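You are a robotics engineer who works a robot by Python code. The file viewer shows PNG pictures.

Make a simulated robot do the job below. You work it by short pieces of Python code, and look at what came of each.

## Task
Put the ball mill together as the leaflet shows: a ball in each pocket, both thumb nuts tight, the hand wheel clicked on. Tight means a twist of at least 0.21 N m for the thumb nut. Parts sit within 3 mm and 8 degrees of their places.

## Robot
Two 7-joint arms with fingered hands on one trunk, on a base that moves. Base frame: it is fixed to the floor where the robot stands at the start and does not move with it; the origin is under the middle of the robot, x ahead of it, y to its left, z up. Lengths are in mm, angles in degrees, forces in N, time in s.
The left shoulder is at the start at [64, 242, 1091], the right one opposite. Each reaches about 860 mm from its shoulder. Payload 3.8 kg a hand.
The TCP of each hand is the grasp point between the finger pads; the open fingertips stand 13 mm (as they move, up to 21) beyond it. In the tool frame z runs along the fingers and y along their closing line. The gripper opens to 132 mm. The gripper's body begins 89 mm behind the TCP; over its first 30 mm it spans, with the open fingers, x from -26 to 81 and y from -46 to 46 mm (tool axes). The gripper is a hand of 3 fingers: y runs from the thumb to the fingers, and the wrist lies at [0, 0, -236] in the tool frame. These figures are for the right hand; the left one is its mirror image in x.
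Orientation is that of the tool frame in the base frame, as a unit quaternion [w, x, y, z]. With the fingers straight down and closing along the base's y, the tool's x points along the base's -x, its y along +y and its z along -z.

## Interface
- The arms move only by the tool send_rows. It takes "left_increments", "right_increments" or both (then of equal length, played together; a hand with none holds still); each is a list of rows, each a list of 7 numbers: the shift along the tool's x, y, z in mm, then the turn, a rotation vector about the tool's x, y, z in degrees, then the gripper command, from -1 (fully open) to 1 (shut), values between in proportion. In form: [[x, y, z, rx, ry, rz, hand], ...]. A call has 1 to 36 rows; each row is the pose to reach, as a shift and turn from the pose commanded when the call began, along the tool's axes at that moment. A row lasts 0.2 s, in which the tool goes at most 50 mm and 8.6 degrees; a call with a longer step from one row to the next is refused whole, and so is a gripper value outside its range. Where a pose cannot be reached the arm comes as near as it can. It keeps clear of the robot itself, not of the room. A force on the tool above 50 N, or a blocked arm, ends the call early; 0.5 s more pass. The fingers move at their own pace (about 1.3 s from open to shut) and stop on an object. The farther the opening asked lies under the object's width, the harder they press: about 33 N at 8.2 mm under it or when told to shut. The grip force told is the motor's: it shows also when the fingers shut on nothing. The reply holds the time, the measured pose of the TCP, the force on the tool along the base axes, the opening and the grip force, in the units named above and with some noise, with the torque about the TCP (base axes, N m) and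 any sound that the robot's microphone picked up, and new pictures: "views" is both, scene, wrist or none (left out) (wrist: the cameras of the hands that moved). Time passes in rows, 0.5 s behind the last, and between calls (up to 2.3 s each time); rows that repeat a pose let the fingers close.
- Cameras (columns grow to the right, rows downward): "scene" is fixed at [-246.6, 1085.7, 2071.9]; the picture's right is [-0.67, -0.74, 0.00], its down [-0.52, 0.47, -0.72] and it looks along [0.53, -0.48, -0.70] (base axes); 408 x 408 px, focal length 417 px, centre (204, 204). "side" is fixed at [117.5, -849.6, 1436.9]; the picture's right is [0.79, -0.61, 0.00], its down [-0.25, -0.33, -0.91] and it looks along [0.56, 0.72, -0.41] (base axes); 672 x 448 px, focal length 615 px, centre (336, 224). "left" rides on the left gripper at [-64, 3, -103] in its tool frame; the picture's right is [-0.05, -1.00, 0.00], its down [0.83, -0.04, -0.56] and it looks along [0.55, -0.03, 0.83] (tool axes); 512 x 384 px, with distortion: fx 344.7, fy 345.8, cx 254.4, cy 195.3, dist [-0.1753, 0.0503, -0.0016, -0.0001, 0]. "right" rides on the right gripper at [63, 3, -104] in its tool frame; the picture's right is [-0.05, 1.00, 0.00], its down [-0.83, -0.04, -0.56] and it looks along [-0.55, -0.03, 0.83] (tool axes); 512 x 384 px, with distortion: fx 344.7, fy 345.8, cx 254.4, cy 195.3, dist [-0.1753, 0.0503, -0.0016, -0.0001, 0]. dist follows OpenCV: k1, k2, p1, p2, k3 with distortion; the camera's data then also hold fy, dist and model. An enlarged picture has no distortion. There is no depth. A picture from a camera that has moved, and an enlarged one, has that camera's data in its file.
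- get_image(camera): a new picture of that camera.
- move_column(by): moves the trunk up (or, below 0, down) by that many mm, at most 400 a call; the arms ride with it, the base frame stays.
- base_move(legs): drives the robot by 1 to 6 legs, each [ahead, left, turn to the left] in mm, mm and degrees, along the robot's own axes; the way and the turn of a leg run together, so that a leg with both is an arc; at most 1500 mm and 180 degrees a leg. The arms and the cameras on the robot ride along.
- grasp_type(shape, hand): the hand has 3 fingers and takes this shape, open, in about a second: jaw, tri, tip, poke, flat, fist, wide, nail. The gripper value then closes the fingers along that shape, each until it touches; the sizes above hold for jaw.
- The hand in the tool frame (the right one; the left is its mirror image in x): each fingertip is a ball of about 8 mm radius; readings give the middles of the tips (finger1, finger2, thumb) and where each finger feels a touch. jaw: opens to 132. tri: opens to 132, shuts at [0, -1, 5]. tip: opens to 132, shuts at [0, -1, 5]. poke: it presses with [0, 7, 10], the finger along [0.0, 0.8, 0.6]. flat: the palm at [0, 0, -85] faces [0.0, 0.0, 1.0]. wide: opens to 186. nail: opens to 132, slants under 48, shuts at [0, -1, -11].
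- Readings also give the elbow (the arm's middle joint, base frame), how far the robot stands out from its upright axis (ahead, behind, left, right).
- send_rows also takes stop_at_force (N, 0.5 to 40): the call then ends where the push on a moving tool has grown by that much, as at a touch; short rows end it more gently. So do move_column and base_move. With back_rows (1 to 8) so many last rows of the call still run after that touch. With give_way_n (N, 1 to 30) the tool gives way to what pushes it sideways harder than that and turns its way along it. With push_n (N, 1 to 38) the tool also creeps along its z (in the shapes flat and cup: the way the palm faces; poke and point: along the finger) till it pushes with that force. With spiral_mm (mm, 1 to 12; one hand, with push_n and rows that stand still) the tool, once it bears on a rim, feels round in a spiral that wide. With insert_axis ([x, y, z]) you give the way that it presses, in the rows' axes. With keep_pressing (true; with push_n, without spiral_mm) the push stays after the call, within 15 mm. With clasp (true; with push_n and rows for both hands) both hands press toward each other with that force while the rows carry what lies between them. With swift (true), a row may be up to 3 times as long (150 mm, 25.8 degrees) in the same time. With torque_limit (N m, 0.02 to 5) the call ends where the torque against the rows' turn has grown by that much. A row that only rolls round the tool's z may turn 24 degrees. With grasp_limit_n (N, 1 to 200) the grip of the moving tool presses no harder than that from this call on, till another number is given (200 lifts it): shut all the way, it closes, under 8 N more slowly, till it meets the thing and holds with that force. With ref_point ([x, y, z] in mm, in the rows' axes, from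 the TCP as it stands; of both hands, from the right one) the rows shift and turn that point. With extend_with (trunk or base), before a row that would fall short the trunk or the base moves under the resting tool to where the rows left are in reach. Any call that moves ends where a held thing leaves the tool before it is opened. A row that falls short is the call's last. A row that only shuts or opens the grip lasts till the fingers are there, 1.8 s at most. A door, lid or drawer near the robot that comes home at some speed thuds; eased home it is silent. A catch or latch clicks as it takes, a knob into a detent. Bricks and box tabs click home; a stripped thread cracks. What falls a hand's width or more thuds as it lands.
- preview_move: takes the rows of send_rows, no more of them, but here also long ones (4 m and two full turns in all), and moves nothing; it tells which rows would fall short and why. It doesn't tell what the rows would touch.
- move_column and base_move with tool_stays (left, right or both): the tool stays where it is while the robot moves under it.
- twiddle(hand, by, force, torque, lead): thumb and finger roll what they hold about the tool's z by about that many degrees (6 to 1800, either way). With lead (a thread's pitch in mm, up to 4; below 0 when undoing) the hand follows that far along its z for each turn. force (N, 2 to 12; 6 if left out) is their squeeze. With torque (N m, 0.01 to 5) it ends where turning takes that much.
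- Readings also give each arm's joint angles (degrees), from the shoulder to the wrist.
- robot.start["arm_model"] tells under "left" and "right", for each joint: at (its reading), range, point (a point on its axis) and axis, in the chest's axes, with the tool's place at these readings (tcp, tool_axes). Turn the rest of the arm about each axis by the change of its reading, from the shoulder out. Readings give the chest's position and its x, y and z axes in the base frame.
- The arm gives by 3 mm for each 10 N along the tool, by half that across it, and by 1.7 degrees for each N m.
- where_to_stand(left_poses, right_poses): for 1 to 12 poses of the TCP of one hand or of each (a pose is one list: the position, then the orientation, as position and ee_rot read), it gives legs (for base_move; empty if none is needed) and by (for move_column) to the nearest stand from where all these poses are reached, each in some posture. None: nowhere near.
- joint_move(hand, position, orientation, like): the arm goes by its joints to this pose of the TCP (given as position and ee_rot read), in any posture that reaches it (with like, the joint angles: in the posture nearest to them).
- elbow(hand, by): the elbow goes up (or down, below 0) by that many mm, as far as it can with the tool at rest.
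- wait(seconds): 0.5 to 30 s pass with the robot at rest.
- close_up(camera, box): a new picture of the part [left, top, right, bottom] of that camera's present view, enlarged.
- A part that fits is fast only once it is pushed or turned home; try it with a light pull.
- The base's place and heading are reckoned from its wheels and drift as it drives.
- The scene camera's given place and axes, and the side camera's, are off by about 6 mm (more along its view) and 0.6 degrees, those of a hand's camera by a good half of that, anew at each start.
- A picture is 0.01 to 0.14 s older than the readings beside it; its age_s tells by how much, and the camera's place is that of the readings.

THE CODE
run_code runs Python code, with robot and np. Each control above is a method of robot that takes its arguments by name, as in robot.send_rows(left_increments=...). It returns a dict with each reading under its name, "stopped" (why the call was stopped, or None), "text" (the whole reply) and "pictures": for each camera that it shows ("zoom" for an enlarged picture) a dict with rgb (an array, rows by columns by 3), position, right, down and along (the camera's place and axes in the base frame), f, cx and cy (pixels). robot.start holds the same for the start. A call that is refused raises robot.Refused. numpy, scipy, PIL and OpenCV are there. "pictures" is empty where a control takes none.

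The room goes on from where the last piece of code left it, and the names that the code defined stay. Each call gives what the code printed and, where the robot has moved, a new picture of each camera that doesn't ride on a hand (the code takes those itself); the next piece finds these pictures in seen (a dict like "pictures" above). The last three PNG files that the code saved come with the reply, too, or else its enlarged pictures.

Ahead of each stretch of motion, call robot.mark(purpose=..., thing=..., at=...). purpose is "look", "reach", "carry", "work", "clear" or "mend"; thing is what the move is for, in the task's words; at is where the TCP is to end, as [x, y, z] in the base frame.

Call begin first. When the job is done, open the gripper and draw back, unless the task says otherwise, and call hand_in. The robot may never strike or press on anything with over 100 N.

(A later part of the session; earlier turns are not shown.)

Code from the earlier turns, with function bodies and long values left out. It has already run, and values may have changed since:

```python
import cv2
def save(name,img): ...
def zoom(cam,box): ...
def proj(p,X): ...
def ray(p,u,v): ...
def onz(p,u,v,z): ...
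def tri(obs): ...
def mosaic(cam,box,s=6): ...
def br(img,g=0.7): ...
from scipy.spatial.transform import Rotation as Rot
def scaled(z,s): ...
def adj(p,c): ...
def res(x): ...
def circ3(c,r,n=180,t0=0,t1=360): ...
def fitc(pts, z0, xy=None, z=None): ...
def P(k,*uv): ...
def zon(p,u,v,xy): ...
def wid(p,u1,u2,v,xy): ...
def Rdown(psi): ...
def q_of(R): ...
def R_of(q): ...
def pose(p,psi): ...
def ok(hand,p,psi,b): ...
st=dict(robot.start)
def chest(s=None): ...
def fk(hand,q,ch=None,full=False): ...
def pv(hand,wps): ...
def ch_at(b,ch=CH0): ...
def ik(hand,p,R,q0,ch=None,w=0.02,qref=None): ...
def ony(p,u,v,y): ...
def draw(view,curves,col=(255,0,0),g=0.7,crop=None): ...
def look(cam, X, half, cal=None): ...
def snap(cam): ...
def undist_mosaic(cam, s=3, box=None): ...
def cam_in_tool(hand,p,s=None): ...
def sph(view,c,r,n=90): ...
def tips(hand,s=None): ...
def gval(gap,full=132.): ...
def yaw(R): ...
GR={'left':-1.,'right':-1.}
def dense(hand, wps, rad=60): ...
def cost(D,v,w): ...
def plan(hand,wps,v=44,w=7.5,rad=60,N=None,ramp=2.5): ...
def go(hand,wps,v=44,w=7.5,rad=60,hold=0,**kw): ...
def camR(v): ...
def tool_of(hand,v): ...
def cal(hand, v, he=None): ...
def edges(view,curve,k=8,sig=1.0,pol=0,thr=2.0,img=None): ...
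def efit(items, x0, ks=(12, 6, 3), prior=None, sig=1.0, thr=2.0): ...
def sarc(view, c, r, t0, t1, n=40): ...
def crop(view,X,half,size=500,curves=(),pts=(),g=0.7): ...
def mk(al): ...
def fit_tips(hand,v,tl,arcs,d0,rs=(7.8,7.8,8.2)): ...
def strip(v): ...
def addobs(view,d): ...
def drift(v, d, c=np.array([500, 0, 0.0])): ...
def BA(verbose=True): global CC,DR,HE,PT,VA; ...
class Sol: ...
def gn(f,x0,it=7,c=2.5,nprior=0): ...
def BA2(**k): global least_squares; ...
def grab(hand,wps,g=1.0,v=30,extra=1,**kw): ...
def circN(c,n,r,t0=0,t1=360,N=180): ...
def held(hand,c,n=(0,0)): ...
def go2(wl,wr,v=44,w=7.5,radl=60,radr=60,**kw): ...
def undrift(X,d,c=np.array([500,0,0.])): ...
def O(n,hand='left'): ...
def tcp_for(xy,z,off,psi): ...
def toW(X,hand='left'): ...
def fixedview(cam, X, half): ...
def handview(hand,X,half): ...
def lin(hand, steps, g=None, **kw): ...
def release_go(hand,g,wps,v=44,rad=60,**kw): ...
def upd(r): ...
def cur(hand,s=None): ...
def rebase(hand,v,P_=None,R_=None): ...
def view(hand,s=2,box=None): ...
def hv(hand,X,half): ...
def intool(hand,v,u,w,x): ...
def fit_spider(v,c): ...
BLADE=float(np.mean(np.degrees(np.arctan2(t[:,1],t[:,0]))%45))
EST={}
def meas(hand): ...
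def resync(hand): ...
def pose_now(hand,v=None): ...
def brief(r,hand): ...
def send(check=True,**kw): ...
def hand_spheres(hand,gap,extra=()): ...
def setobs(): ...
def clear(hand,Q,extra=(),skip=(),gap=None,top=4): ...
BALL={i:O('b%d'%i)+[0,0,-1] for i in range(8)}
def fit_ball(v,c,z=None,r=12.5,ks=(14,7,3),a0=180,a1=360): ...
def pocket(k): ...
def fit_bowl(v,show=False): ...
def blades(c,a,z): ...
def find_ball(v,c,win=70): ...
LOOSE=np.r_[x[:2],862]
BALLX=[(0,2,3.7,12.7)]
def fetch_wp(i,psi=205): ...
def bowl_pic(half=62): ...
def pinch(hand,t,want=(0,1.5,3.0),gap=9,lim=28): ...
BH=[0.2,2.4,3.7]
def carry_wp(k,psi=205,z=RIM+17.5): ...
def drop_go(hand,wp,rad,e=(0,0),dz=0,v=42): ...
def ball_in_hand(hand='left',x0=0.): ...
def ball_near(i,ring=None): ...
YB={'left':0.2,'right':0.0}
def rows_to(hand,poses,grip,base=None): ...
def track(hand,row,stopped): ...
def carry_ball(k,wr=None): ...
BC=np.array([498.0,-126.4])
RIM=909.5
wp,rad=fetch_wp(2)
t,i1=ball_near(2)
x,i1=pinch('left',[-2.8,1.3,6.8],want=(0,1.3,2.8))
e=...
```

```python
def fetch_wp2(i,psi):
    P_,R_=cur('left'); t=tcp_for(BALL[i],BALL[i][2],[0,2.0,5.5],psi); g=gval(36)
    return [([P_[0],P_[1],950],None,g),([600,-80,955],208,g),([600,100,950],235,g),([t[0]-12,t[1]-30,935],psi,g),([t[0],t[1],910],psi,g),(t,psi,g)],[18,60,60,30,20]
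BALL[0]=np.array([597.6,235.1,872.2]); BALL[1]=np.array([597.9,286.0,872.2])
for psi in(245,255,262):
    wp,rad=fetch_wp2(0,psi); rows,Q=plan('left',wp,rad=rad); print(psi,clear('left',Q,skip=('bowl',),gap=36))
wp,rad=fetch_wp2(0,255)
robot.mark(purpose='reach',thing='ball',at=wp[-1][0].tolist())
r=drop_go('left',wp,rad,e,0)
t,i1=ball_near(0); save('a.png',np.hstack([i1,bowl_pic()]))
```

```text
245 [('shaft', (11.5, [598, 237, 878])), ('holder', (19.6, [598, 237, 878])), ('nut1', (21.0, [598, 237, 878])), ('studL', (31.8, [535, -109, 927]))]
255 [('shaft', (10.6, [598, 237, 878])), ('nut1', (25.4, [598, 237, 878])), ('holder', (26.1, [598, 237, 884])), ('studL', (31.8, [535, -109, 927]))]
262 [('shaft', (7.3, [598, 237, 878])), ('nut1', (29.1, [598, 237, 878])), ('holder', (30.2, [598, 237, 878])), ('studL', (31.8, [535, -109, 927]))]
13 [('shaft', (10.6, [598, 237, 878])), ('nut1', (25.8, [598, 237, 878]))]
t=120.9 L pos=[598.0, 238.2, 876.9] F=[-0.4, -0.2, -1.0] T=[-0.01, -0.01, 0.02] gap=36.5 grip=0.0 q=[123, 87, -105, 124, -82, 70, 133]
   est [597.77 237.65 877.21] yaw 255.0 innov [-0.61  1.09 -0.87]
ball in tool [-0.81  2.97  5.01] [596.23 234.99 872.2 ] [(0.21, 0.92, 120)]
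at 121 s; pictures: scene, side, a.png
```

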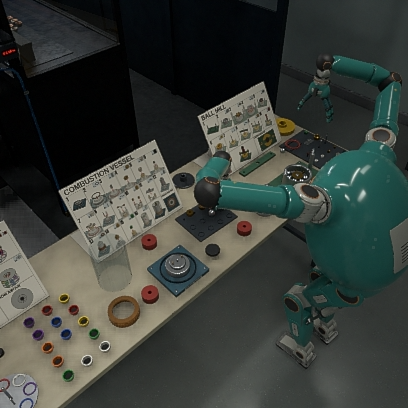

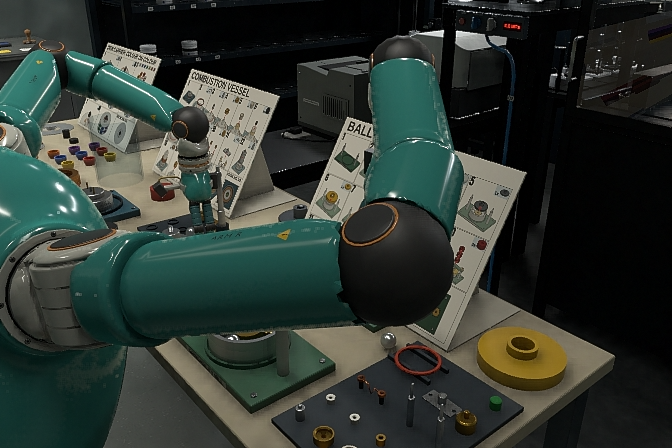

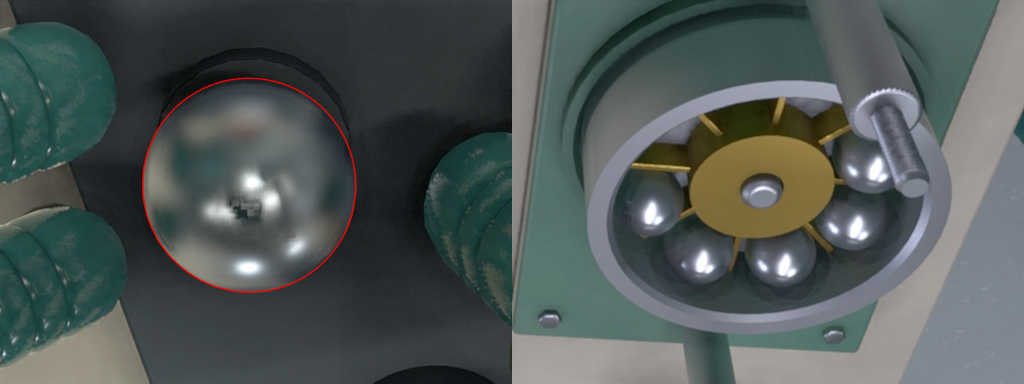

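```python
def carry_wp2(k,z=None):
    P_,R_=cur('left'); t=tcp_for(pocket(k),0,BH,205); t[2]=RIM+17.5; psi=yaw(R_)
    wp=[([P_[0]-2,P_[1],910],None)]; rad=[18]
    if P_[1]>260: wp+=[([570,P_[1]-30,935],psi)]; rad+=[25]
    return wp+[([580,200,935],psi),([602,100,950],232),([598,-95,950],206),([t[0],t[1],945],205),(t,205)],rad+[30,60,60,20]
x,i1=pinch('left',[-0.6,3.0,5.4],want=(0,1.5,2.8))
if 0.5<x[1]<4.3 and st['left_grasp_force']>20:
    e,im=carry_ball(5,carry_wp2(5)); save('a.png',im)
else: save('a.png',i1)
```

```text
t=122.3 L pos=[598.1, 235.6, 875.3] F=[0.4, 0.2, 0.3] Fm=[0.07, -0.27, -0.04] T=[-0.02, 0.02, -0.01] gap=19.7 grip=19.6 touch=[[-7.4, 12.2, 3.1], [8.3, 12.9, 3.5], [0.3, -10.6, 2.9]] q=[122, 86, -105, 124, -82, 69, 134]
   est [597.01 236.04 874.8 ] yaw 255.0 innov [ 0.48 -0.76  0.46]
in hand [2.95 1.36] (0.21, 0.84, 58) [[-11.8, 16.2, 4.0], [11.9, 17.7, 4.5], [0.3, -16.6, 3.2]]
at 122 s; pictures: scene, side, a.png
```

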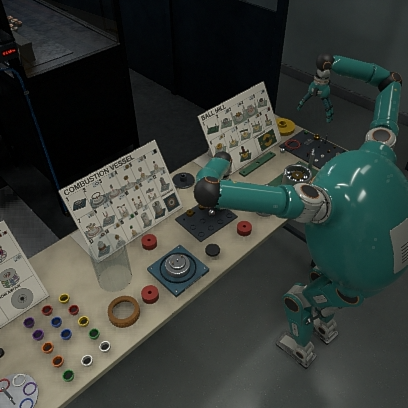

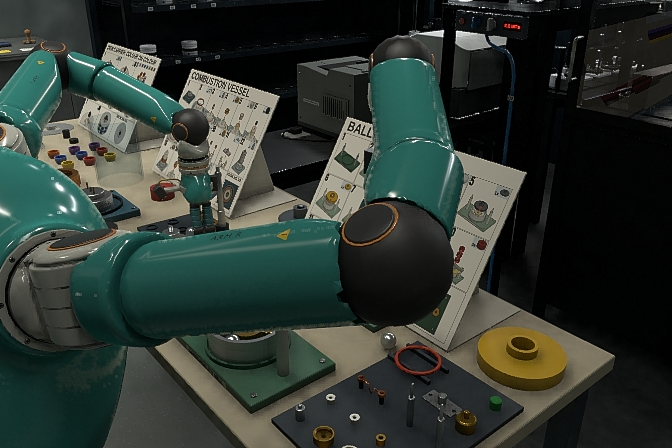

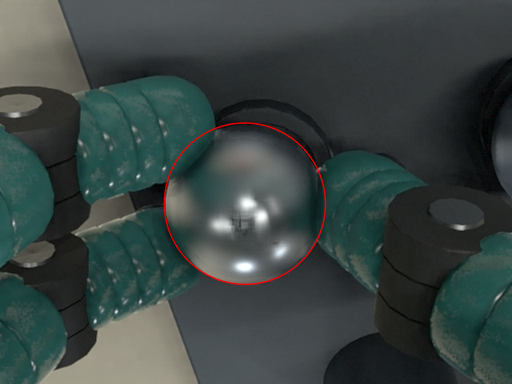

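```python
e,im=carry_ball(5,carry_wp2(5)); save('a.png',im)
```

```text
17 [('shaft', (12.1, [597, 236, 875])), ('holder', (26.0, [597, 236, 875]))]
t=126.2 L pos=[486.5, -160.0, 927.8] F=[0.3, -0.2, -2.1] T=[-0.03, -0.02, -0.01] gap=5.7 grip=0.3 touch=[[-6.9, 10.9, -2.4], [6.8, 11.1, -1.9], [-0.2, -7.5, -3.9]] q=[139, 21, -88, 103, -68, 72, 132]
   est [ 486.72 -160.71  927.27] yaw 205.0 innov [0.11 0.44 0.48]
in hand [3.25 7.58] (0.51, 0.75, 44)
bowl [ 498.51 -126.35  909.43] (0.18, 0.9, 82) error [-0.72  0.29] height 17.838405102890874
at 126 s; pictures: scene, side, a.png
```

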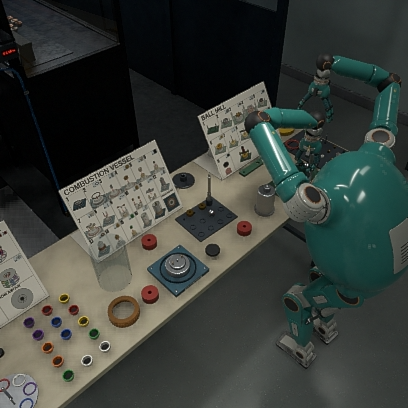

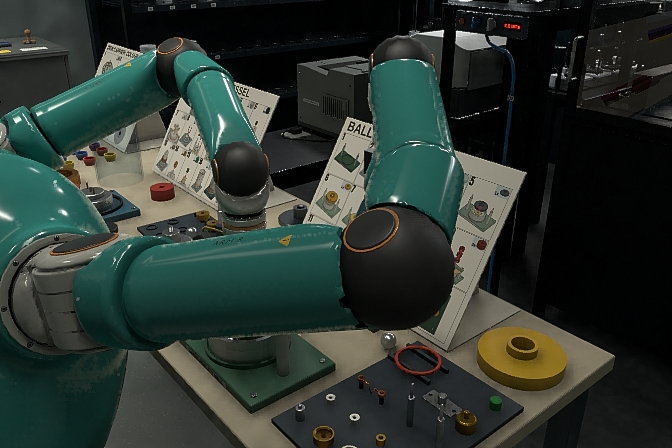

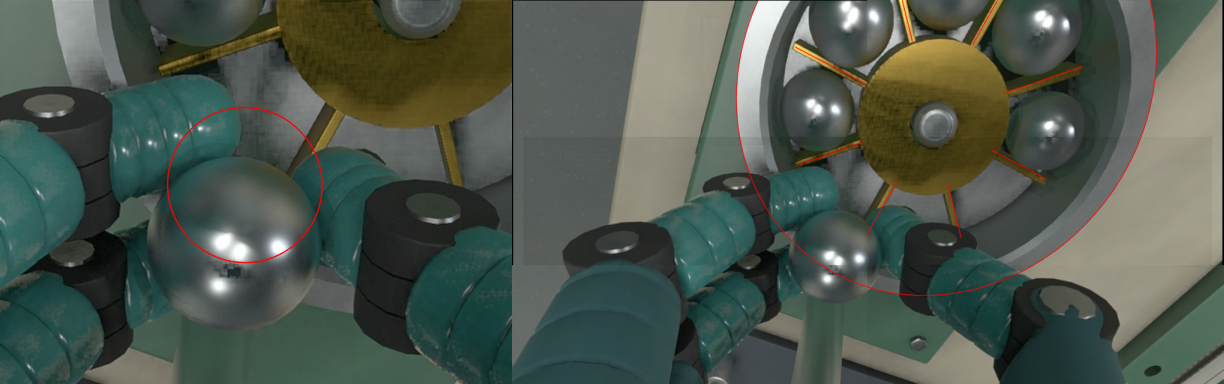

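```python
wp,rad=fetch_wp2(1,250)
wp=wp[:3]+[([570,215,945],250,gval(36))]+wp[3:]; rad=[18,60,60,40,25,20]
rows,Q=plan('left',wp,rad=rad); print(clear('left',Q,skip=('bowl',),gap=36))
robot.mark(purpose='carry',thing='ball',at=cur('left')[0].tolist())
r=lin('left',[(0.4,0,-0.5,gval(13)),(0.4,0,-1,gval(16.5)),(0.4,0,-1,gval(20)),(0.4,0,-1,gval(24)),(0.4,0,-1,gval(30))])
v=view('left',2); save('a.png',np.hstack([cv2.resize(br(v['rgb'][:640]),None,fx=.6,fy=.6,interpolation=cv2.INTER_AREA),bowl_pic()]))
```

```text
[('shaft', (11.7, [594, 276, 916])), ('nut1', (26.2, [599, 288, 884])), ('vessel body', (29.0, [588, 145, 948])), ('holder', (29.7, [599, 288, 886]))]
t=128.3 L pos=[486.1, -160.4, 927.2] F=[-0.1, 0.2, -0.4] Fm=[-0.1, -0.11, 0.09] T=[-0.02, 0.03, -0.01] gap=27.9 grip=0.0 q=[139, 21, -88, 103, -68, 72, 132]
   est [ 487.06 -160.82  926.36] yaw 205.0 innov [-0.16 -0.27  0.21]
at 128 s; pictures: scene, side, a.png
```

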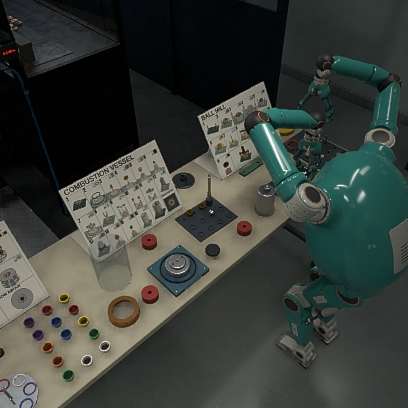

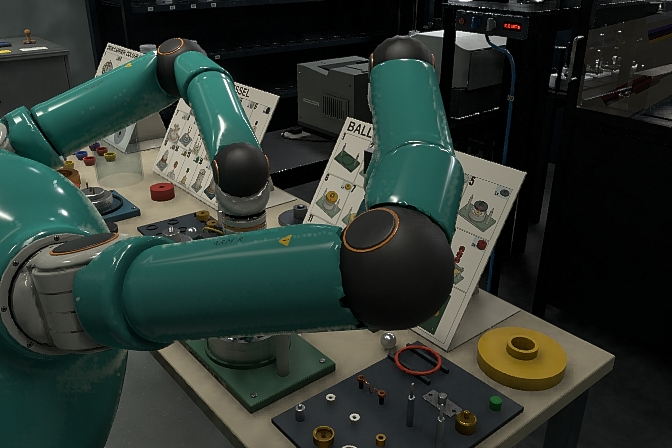

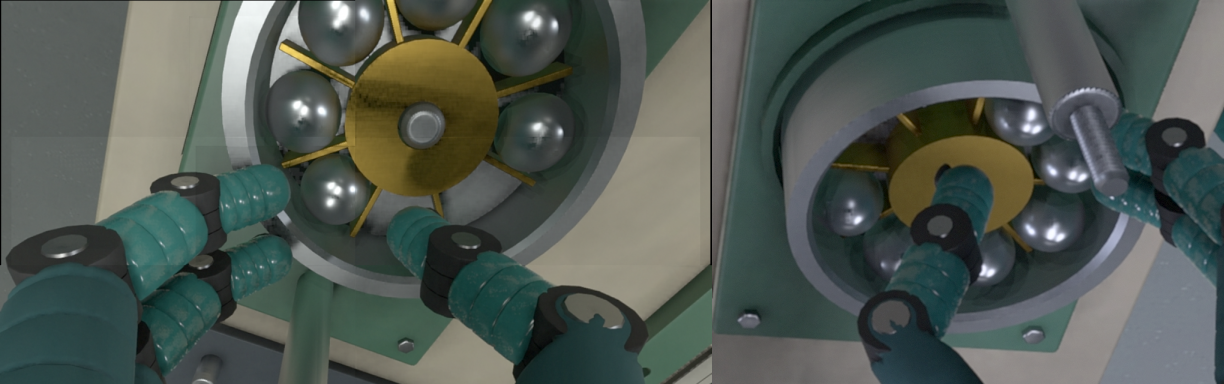

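```python
wp,rad=fetch_wp2(1,250); wp=wp[:3]+[([570,215,945],250,gval(36))]+wp[3:]; rad=[18,60,60,40,25,20]
robot.mark(purpose='reach',thing='ball',at=wp[-1][0].tolist())
r=go('left',wp,v=42,rad=rad,hold=1)
t,i1=ball_near(1,0); save('a.png',i1)
```

```text
t=132.0 L pos=[600.2, 287.8, 880.3] F=[0.4, -0.5, 0.4] T=[-0.02, 0.01, 0.03] gap=34.2 grip=0.1 q=[122, 94, -105, 122, -81, 72, 119]
   est [599.28 287.34 879.26] yaw 250.0 innov [ 1.15 -0.88  2.58]
ball in tool [-1.34  2.48  7.06] [597.17 285.47 872.2 ] [(0.24, 0.9, 111), array([599.2 , 233.27, 861.64]), (0.84, 0.55, 95)]
at 132 s; pictures: scene, side, a.png
```

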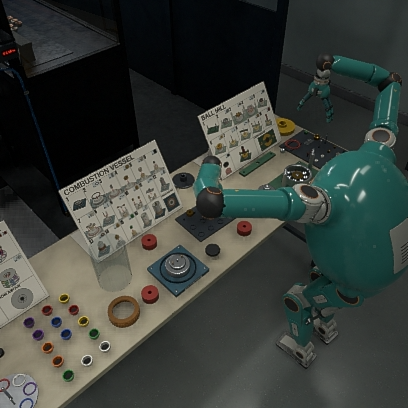

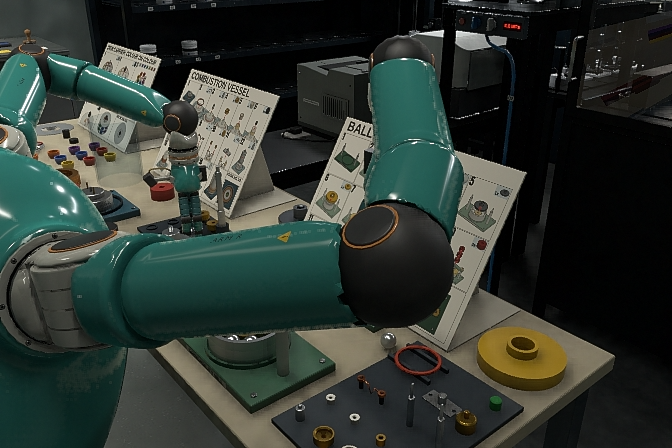

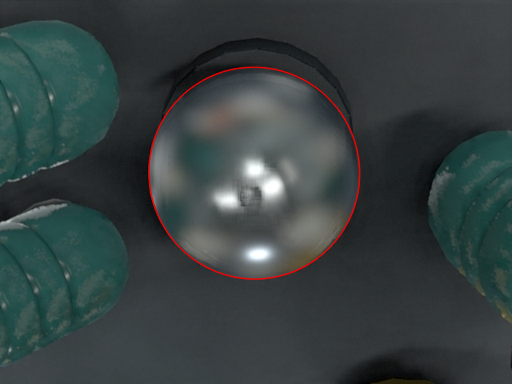

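```python
x,i1=pinch('left',[-1.55,2.5,6.6],want=(0,1.5,3.0),lim=33)
if 1.5<x[1]<4.3 and st['left_grasp_force']>20:
    e,im=carry_ball(6,carry_wp2(6)); save('a.png',im)
else: save('a.png',i1)
```

```text
t=133.3 L pos=[597.7, 288.4, 875.7] F=[0.1, -0.1, 0.7] Fm=[-0.09, 0.08, 0.34] T=[0.03, 0.01, 0.01] gap=18.5 grip=23.6 touch=[[-8.0, 11.0, 4.2], [8.9, 11.9, 5.5], [-0.2, -10.6, 2.6]] q=[121, 94, -105, 122, -82, 71, 119]
   est [597.4  287.02 875.79] yaw 250.1 innov [-0.2   0.22  0.31]
in hand [1.76 1.61] (0.19, 0.79, 53) [[-12.1, 13.8, 4.8], [12.5, 16.1, 5.6], [0.5, -17.6, 2.1]]
18 [('shaft', (14.3, [597, 287, 876])), ('postR', (17.1, [516, -160, 933]))]
t=137.4 L pos=[516.2, -160.4, 926.9] F=[0.1, -0.1, 0.1] T=[0.04, 0.03, -0.01] gap=18.9 grip=33.4 touch=[[-7.8, 9.7, 4.4], [8.8, 11.4, 4.8], [1.2, -11.1, 3.4]] q=[138, 22, -90, 99, -68, 73, 126]
   est [ 515.78 -160.23  926.84] yaw 204.9 innov [-0.17 -0.4  -0.27]
in hand [1.77 0.86] (0.21, 0.98, 62)
bowl [ 498.67 -126.95  909.88] (0.22, 0.93, 70) error [-1.05  0.41] height 16.955919218948225
at 137 s; pictures: scene, side, a.png
```

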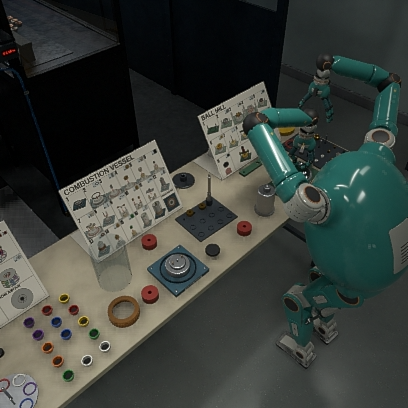

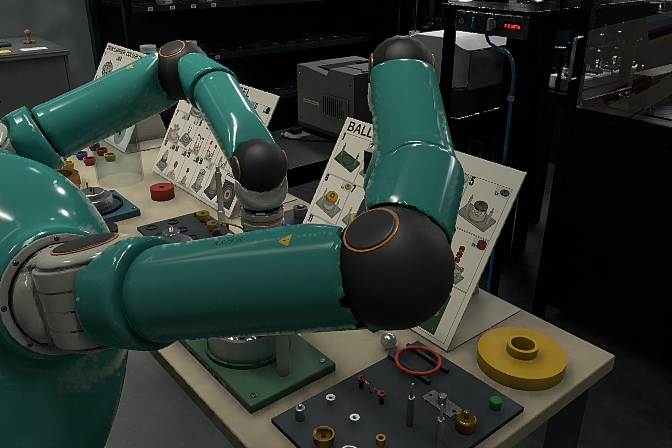

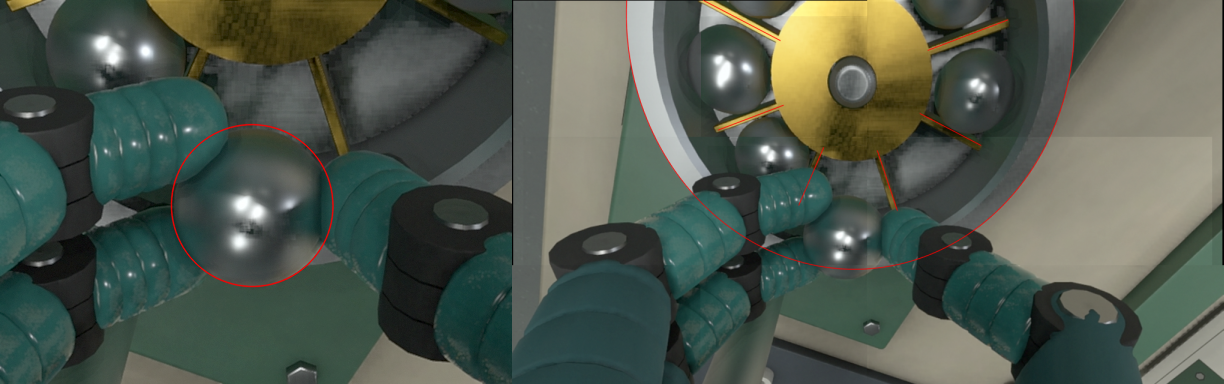

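```python
resync('right'); P_,R_=cur('left'); rg=O('ring'); print(rg,cur('right')[0],yaw(cur('right')[1]))
vr=hv('right',LOOSE,30); x,q,E=efit([(vr,lambda x:sarc(vr,[x[0],x[1],863],12.7,150,390,80))],LOOSE[:2],ks=(10,5,2)); print(x,q); LOOSE=np.r_[x,863]
wl=[([P_[0],P_[1],955],None,gval(36)),([605,-70,985],210,gval(45)),([660,150,1055],225,gval(52)),([rg[0]-5,rg[1],1010],235,gval(52)),([rg[0],rg[1],925],235,gval(52))]; radl=[18,70,80,50]
tr=tcp_for(LOOSE,863,[0,1.5,14],182)
wr=[([650,-300,1000],186,gval(60)),([tr[0],tr[1],930],182,gval(42)),(tr,182,gval(42))]; radr=[40,30]
g0=GR['left']; GR['left']=gval(30)
a,Ql=plan('left',wl,rad=radl); b,Qr=plan('right',wr,rad=radr,N=len(a)); print(len(a)); print(clear('left',Ql,skip=('bowl',))); print(clear('right',Qr))
print(robot.preview_move(left_increments=a,right_increments=b)['text'][:300]); GR['left']=g0
save('a.png',np.zeros((8,8,3)))
```

```text
[841.88 231.93 887.96] [ 601.11 -332.19 1068.96] -169.52793534146417
[ 679.59 -249.36] (0.22, 0.96, 55)
18
[('postR', (17.3, [516, -160, 931])), ('studR', (21.5, [516, -160, 927])), ('ring boss', (28.0, [842, 232, 925])), ('ring', (47.5, [842, 232, 925]))]
[('leaf0', (31.3, [681, -249, 877])), ('other hand', (83.4, [679, -253, 925])), ('rodA', (96.0, [639, -306, 1015])), ('bowl', (101.8, [681, -249, 877]))]
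every row is in reach
left fingertips at the last pose, as now bent (base frame): [[824.0, 228.0, 920.0], [842.0, 212.0, 919.0], [851.0, 245.0, 921.0]]
right fingertips at the last pose, as now bent (base frame): [[609.0, -265.0, 871.0], [608.0, -241.0, 871.0], [757.0, -247.0, 872.0]]
at 137 s; pictures: scene, side, a.png
```

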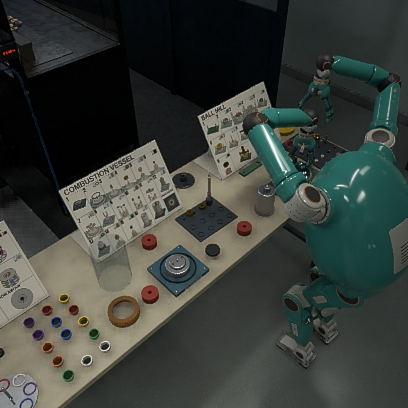

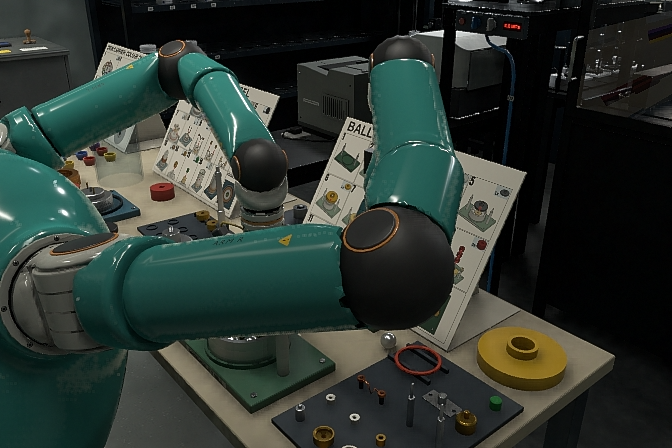

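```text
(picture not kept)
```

```python
robot.mark(purpose='mend',thing='ball',at=tr.tolist())
r=send(left_increments=[[0,0,0,0,0,0,gval(30)]]*2+a+[a[-1]],right_increments=[[0,0,0,0,0,0,-1.]]*2+b+[b[-1]])
P_,R_=cur('right'); vb=hv('right',LOOSE,22)
xb,q,E=efit([(vb,lambda y:sarc(vb,y,12.7,0,360,180))],LOOSE,ks=(24,12,6,3,2),prior=[3,3,3]); print(xb,q,R_.T@(xb-P_))
v=view('right',2)
save('a.png',np.hstack([draw(vb,[sph(vb,xb,12.7)]),cv2.resize(br(v['rgb']),None,fx=384/v['rgb'].shape[0],fy=384/v['rgb'].shape[0],interpolation=cv2.INTER_AREA)[:384]]))
```

```text
t=143.3 L pos=[843.5, 230.8, 924.9] F=[-0.5, 0.0, 1.1] T=[0.01, 0.04, -0.01] gap=50.5 grip=0.1 q=[119, 51, -95, 49, -71, 86, 76]
   est [842.35 230.92 924.56] yaw 235.0 innov [ 0.72 -1.52 -0.67]
t=143.3 R pos=[682.5, -251.0, 875.9] F=[-0.5, 0.1, -1.1] T=[0.04, -0.01, 0.0] gap=41.6 grip=0.2 q=[101, 71, -72, 105, 94, -86, -124]
   est [ 681.92 -249.99  876.57] yaw 182.0 innov [ 1.44 -1.19 -0.74]
[ 679.71 -248.11  860.31] (0.57, 0.69, 157) [-1.98  2.14 16.26]
at 143 s; pictures: scene, side, a.png
```

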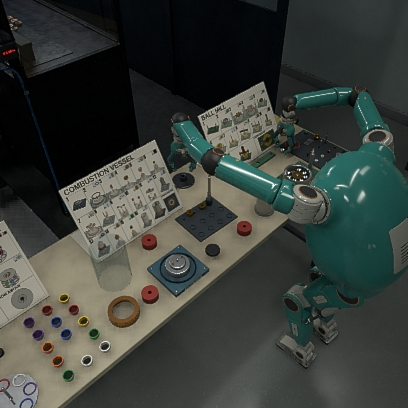

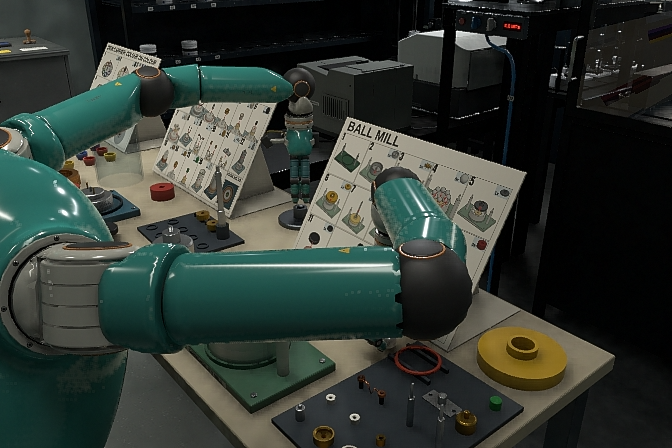

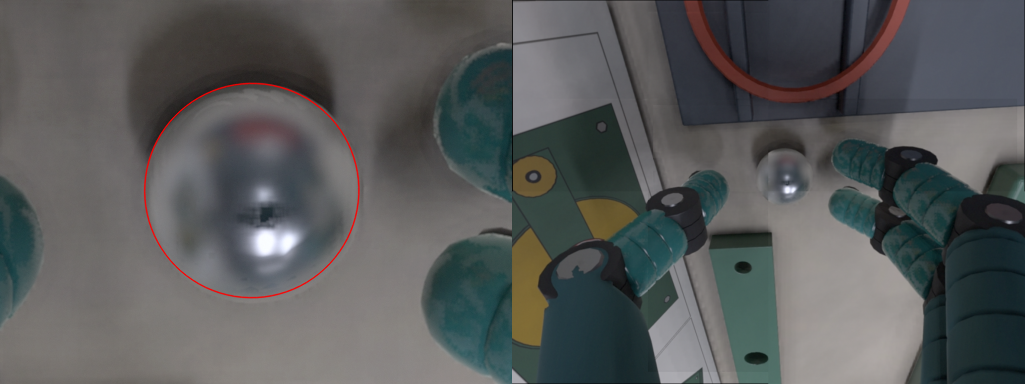

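```python
v3=view('right',4,[150,170,330,384]); c=O('barR','right'); a0=np.degrees(np.arctan2(*(O('barM')-O('barR'))[1::-1])); print(c,a0,np.linalg.norm(O('barL')-O('barR')))
def at(x,d): return [x[0]+d*np.cos(np.radians(x[3])),x[1]+d*np.sin(np.radians(x[3])),x[2]]
x,q,E=efit([(v3,lambda x:circ3(at(x,0),x[4],90)),(v3,lambda x:circ3(at(x,95),x[5],90))],[*c,a0,5,9],ks=(22,12,6,3),prior=[5,5,5,2,.5,.5]); print(x,q)
zb=x[2]+0.7
d=ray(vb,253,193); X=vb['position']+d*(zb-vb['position'][2])/d[2]; t=R_.T@(X-P_); print(X,t)
save('a.png',np.hstack([crop(v3,at(x,0),12,384,[circ3(at(x,0),x[4])]),crop(v3,at(x,95),15,384,[circ3(at(x,95),x[5])]),draw(vb,[sph(vb,X,12.7)])]))
```

```text
[ 702.25 -191.63  863.93] 92.09455401882614 190.1166980761172
[ 701.73 -192.49  863.68   92.      4.91    8.78] (0.22, 0.95, 186)
[ 679.73 -250.23  864.38] [ 0.15  2.2  12.2 ]
at 143 s; pictures: a.png
```

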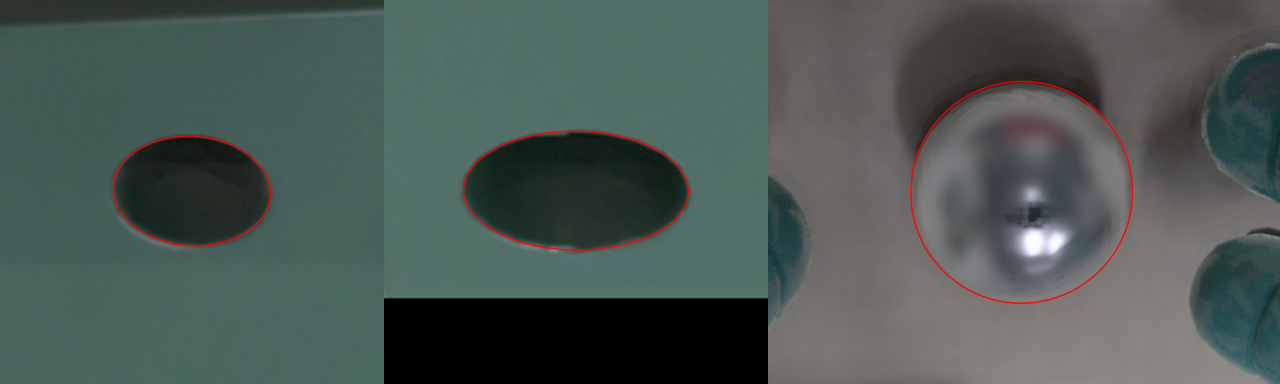

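```python
robot.mark(purpose='mend',thing='ball',at=[682,-250,867])
d=[0.1,0.0,9.2]
r=send(right_increments=[[0,0,4,0,0,0,gval(36)],d+[0,0,0,gval(30)],d+[0,0,0,gval(30)],d+[0,0,0,gval(9)],d+[0,0,0,gval(9)]],grasp_limit_n=33)
x,q,im=ball_in_hand('right'); print(x,q,r['right_fingertips']); save('a.png',im)
```

```text
t=144.9 R pos=[683.0, -250.4, 866.5] F=[-0.1, -0.2, -0.2] Fm=[0.06, 0.16, -0.22] T=[0.02, 0.0, 0.0] gap=23.8 grip=24.3 touch=[[9.1, 11.6, 3.7], [-9.0, 13.1, 3.8], [0.2, -8.3, 1.0]] q=[100, 71, -73, 105, 93, -85, -124]
   est [ 682.27 -250.35  867.25] yaw 182.0 innov [ 0.85 -0.61 -0.3 ]
[2.5  3.45] (0.81, 0.57, 47) [[12.4, 16.0, 4.2], [-11.3, 17.2, 4.2], [0.0, -15.9, 0.3]]
at 145 s; pictures: scene, side, a.png
```

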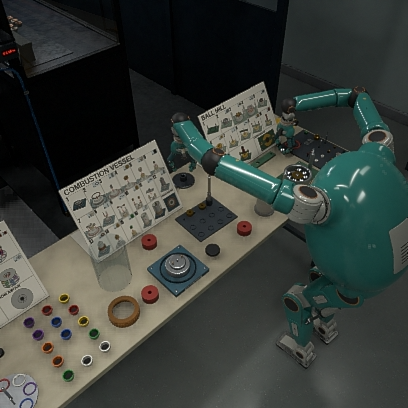

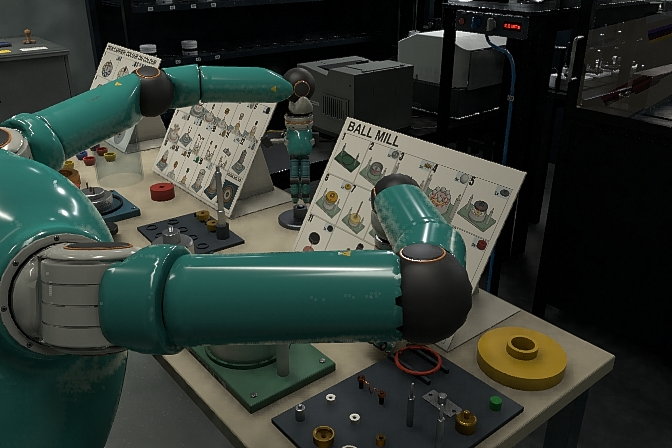

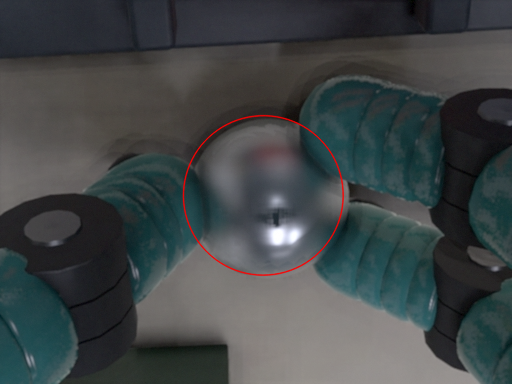

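```python
robot.mark(purpose='carry',thing='ball',at=[536,-140,927])
r=lin('right',[(-0.5,0.5,3),(-2,2,9),(-4,4,14)])
x,q,im2=ball_in_hand('right'); print(x,q,r['right_fingertips']); save('a.png',np.hstack([im,im2]))
```

```text
t=146.0 R pos=[677.6, -245.9, 880.7] F=[-0.9, 0.6, 0.1] T=[-0.01, 0.01, 0.0] gap=22.3 grip=33.5 touch=[[8.2, 11.9, 4.1], [-9.1, 13.2, 4.4], [0.3, -9.1, 2.7]] q=[101, 71, -72, 107, 94, -87, -123]
   est [ 678.12 -246.32  881.07] yaw 182.0 innov [-0.43  0.08 -0.5 ]
[2.4  3.83] (0.78, 0.62, 48) [[12.4, 16.0, 4.2], [-11.3, 17.2, 4.2], [-0.3, -14.6, 2.4]]
at 146 s; pictures: scene, side, a.png
```

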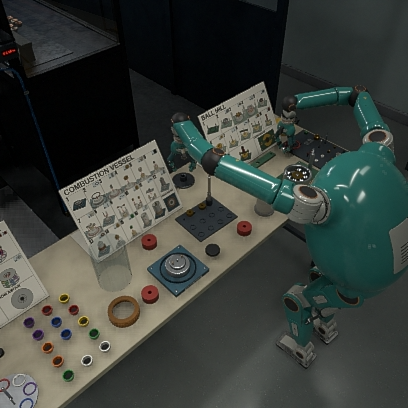

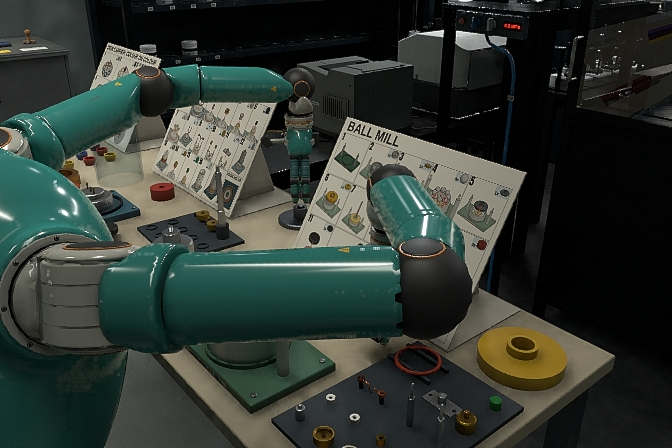

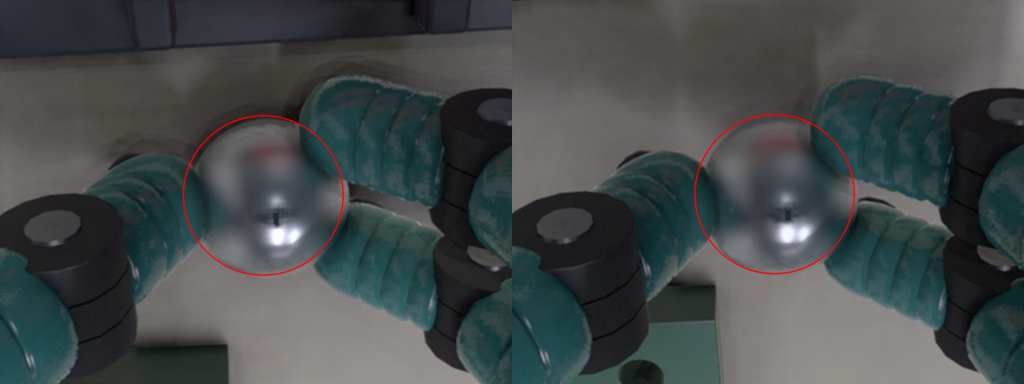

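```python
t=tcp_for(pocket(7),0,[0,2.5,3.5],182); t[2]=RIM+18.5
wp=[([645,-205,925],182),([570,-150,945],182),([t[0],t[1],940],182),(t,182)]; rad=[30,40,12]
rows,Q=plan('right',wp,v=34,rad=rad); print(clear('right',Q,BALLX,gap=18))
r=send(right_increments=rows)
x,q,i2=ball_in_hand('right'); print('in hand',x,q)
v=view('right',2); xb,q=fit_bowl(v); P_,R_=cur('right'); bp=P_+R_@[0,2.5,3.5]; e=(bp-xb)[:2]-(pocket(7)-BC); print('bowl',xb,q,'error',e,'height',P_[2]-xb[2])
im=draw(v,[circ3(xb,59.7)]+blades(xb,BLADE,xb[2]-19.8)); im=cv2.resize(im[:640],None,fx=.6,fy=.6,interpolation=cv2.INTER_AREA); save('a.png',np.hstack([i2,im]))
```

```text
[('bowl', (1.6, [536, -140, 928])), ('studR', (34.3, [536, -140, 928])), ('leaf0', (37.5, [678, -246, 881])), ('postR', (39.8, [572, -154, 942]))]
t=148.1 R pos=[535.8, -139.9, 928.3] F=[-0.9, 0.0, -1.0] T=[-0.02, 0.03, 0.02] gap=22.0 grip=32.6 touch=[[7.7, 11.9, 4.0], [-8.9, 15.0, 4.0], [-0.2, -9.0, 3.6]] q=[109, 63, -69, 132, 100, -89, -88]
   est [ 535.95 -139.95  928.03] yaw 182.0 innov [-0.8  -0.53  0.08]
in hand [3.23 3.06] (0.2, 0.85, 61)
bowl [ 498.58 -126.83  909.58] (0.24, 0.92, 129) error [-0.89  0.22] height 18.44820084515345
at 148 s; pictures: scene, side, a.png
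```

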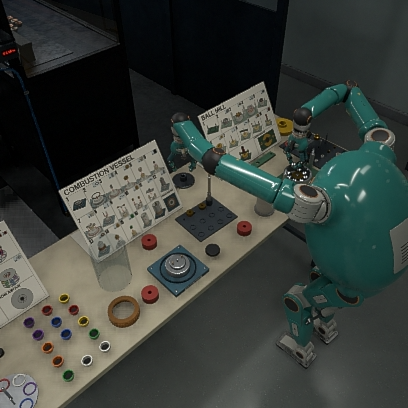

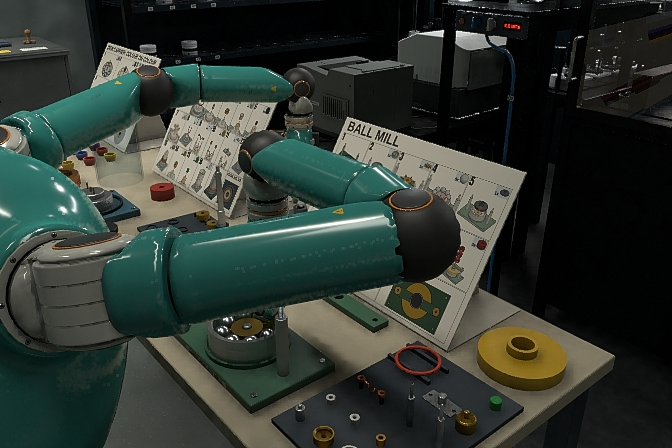

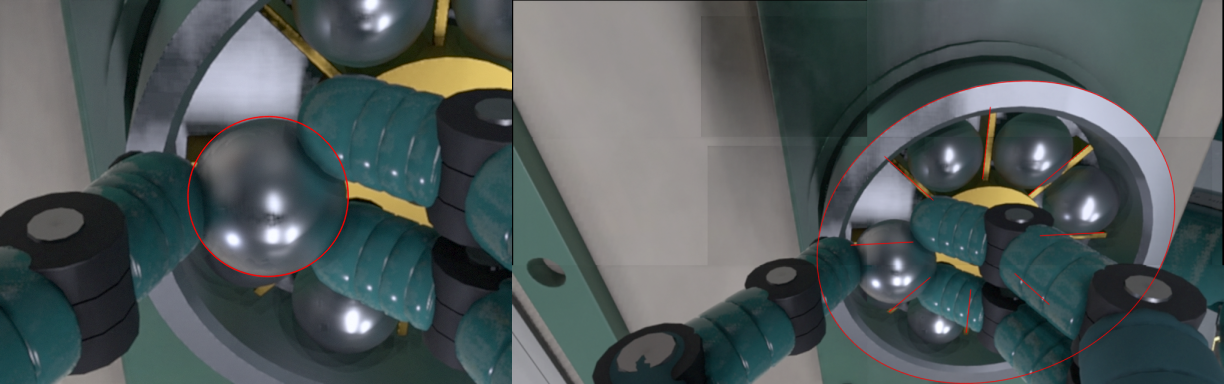

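```python
P_,R_=cur('right'); ld=O('lid','right'); print(ld)
wp=[([P_[0]+3,P_[1],965],None,gval(40)),([640,-200,1005],178,gval(55)),([720,-400,1005],168,gval(66)),([ld[0],ld[1],965],165,gval(66)),([ld[0],ld[1],925],165,gval(66))]; rad=[20,70,70,30]
robot.mark(purpose='reach',thing='lid',at=[ld[0],ld[1],925])
r=drop_go('right',wp,rad,[-1.3,0.2],-1.3)
rg=O('ring'); v=view('left',3)
def fit_ring(v,c,tilt=False):
    n=lambda x:(x[3:5] if tilt else (0,0))
    def low(x,h): return x[:3]-h*np.array([*n(x),57.3])/57.3
    x,q,E=efit([(v,lambda x:circN(x[:3],n(x),15.9)),(v,lambda x:circN(low(x,x[5]),n(x),x[6]))],[*c,0,0,25,50],ks=(14,7,3,2),prior=[5,5,3,3,3,2,2]); return x,q,[circN(x[:3],n(x),15.9),circN(low(x,x[5]),n(x),x[6])]
x,q,cv=fit_ring(v,rg); print(x,q,cur('left')[0])
vs=fixedview('side',[*BC,900],60); vc=fixedview('scene',[*BC,900],70)
save('a.png',draw(scaled(v,1/2),cv)); save('b.png',np.hstack([br(vs['rgb'])[:408],br(vc['rgb'])]))
```

```text
[ 813.44 -401.42  888.68]
15 [('lid boss', (22.9, [813, -401, 925])), ('studR', (34.2, [536, -140, 928]))]
t=152.9 R pos=[813.3, -401.1, 923.9] F=[-0.5, 0.2, -0.2] T=[0.01, 0.02, -0.02] gap=65.3 grip=0.1 q=[105, 66, -72, 58, 94, -94, -149]
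   est [ 813.18 -400.86  924.98] yaw 165.1 innov [-0.48  1.04 -0.03]
[840.64 232.77 887.37  -0.    -0.    22.6   48.5 ] (0.26, 0.91, 300) [842.35 230.92 924.56]
at 153 s; pictures: scene, side, a.png, b.png
```

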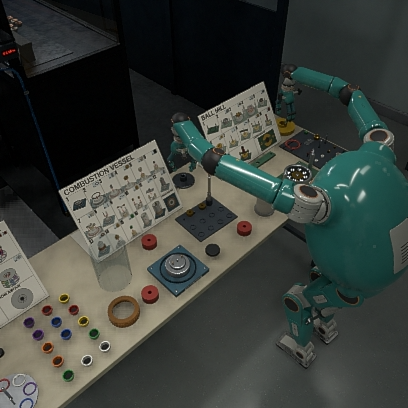

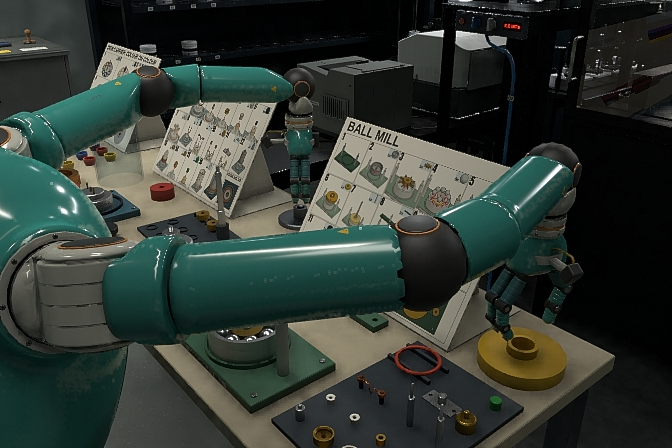

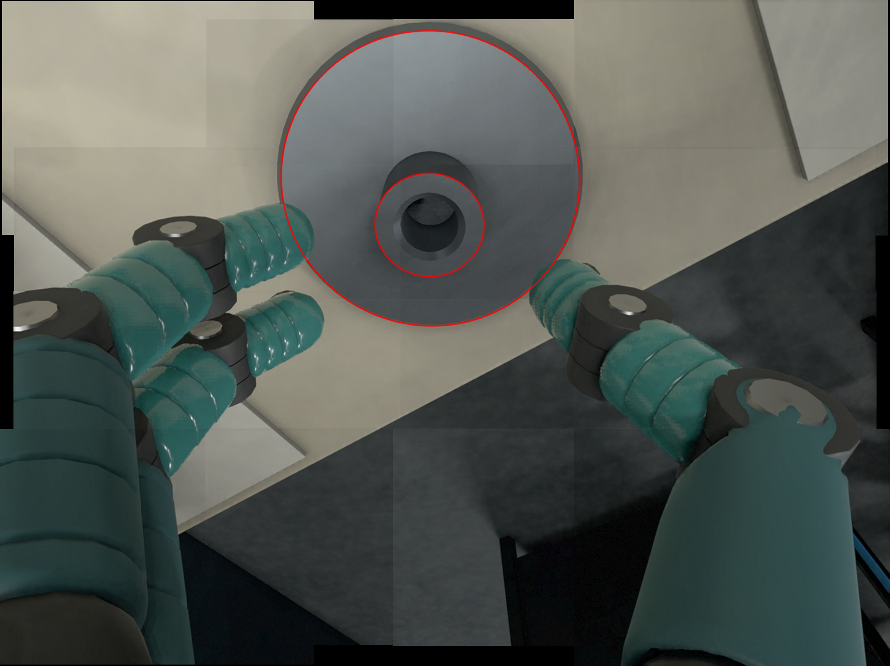

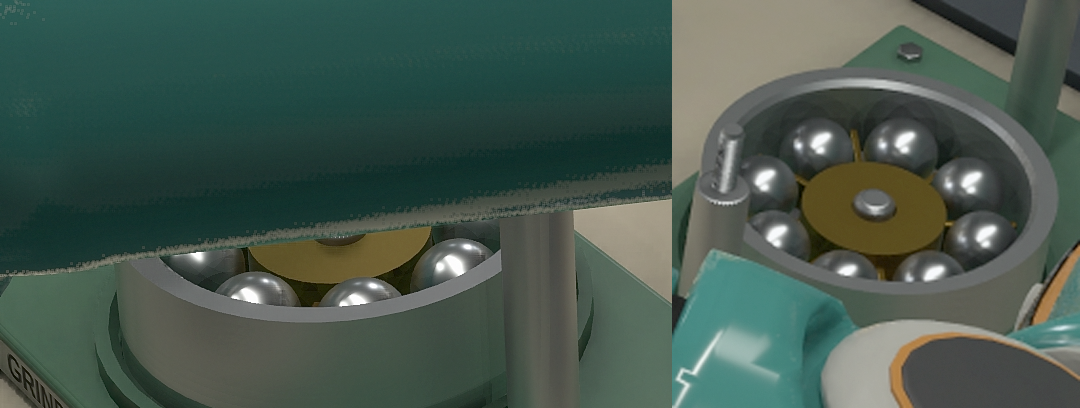

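```python
RG=x[:3].copy(); tg=tcp_for(RG,RG[2],[0,1,-5],235)
robot.mark(purpose='reach',thing='grinding ring',at=tg.tolist())
r=grab('left',[(tg,235,gval(44))],g=gval(12),v=22,extra=2,grasp_limit_n=200)
print(r['left_fingertips']); P_,R_=cur('left')
def fit_ring2(v,c):
    def low(x,h): return x[:3]-h*np.array([*x[3:5],57.3])/57.3
    a=yaw(cur('left')[1])
    it=[(v,lambda x:circN(x[:3],x[3:5],15.9,a+50,a+130,50)),(v,lambda x:circN(x[:3],x[3:5],15.9,a-130,a-50,50)),(v,lambda x:circN(low(x,22.6),x[3:5],48.5,a-150,a-30,80)),(v,lambda x:circN(low(x,22.6),x[3:5],48.5,a+65,a+115,40))]
    x,q,E=efit(it,[*c,0,0],ks=(14,7,3,2),prior=[5,5,5,3,3]); return x,q,[circN(x[:3],x[3:5],15.9),circN(low(x,22.6),x[3:5],48.5)]
v=view('left',3); x,q,cv=fit_ring2(v,RG); print(x,q,held('left',x[:3],x[3:5])); save('a.png',draw(scaled(v,1/2),cv))
```

```text
t=155.6 L pos=[840.1, 233.7, 881.1] F=[-0.2, -1.6, 0.8] Fm=[0.21, -0.68, -0.02] T=[-0.06, 0.03, -0.01] gap=25.6 grip=23.3 touch=[[-8.5, 13.7, 4.1], [8.3, 15.8, 5.0], [0.0, -13.4, 2.8]] q=[114, 50, -95, 50, -72, 82, 77]
   est [840.94 233.64 881.56] yaw 235.0 innov [-0.62  0.11 -1.83]
[[-11.8, 18.5, 4.0], [12.6, 20.1, 5.4], [-0.2, -18.3, 3.0]]
[840.66 231.64 887.69   0.54  -0.16] (0.29, 0.89, 176) (array([ 0.92,  1.8 , -6.13]), array([  0.53,  -0.19, -57.3 ]))
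at 156 s; pictures: scene, side, a.png
```

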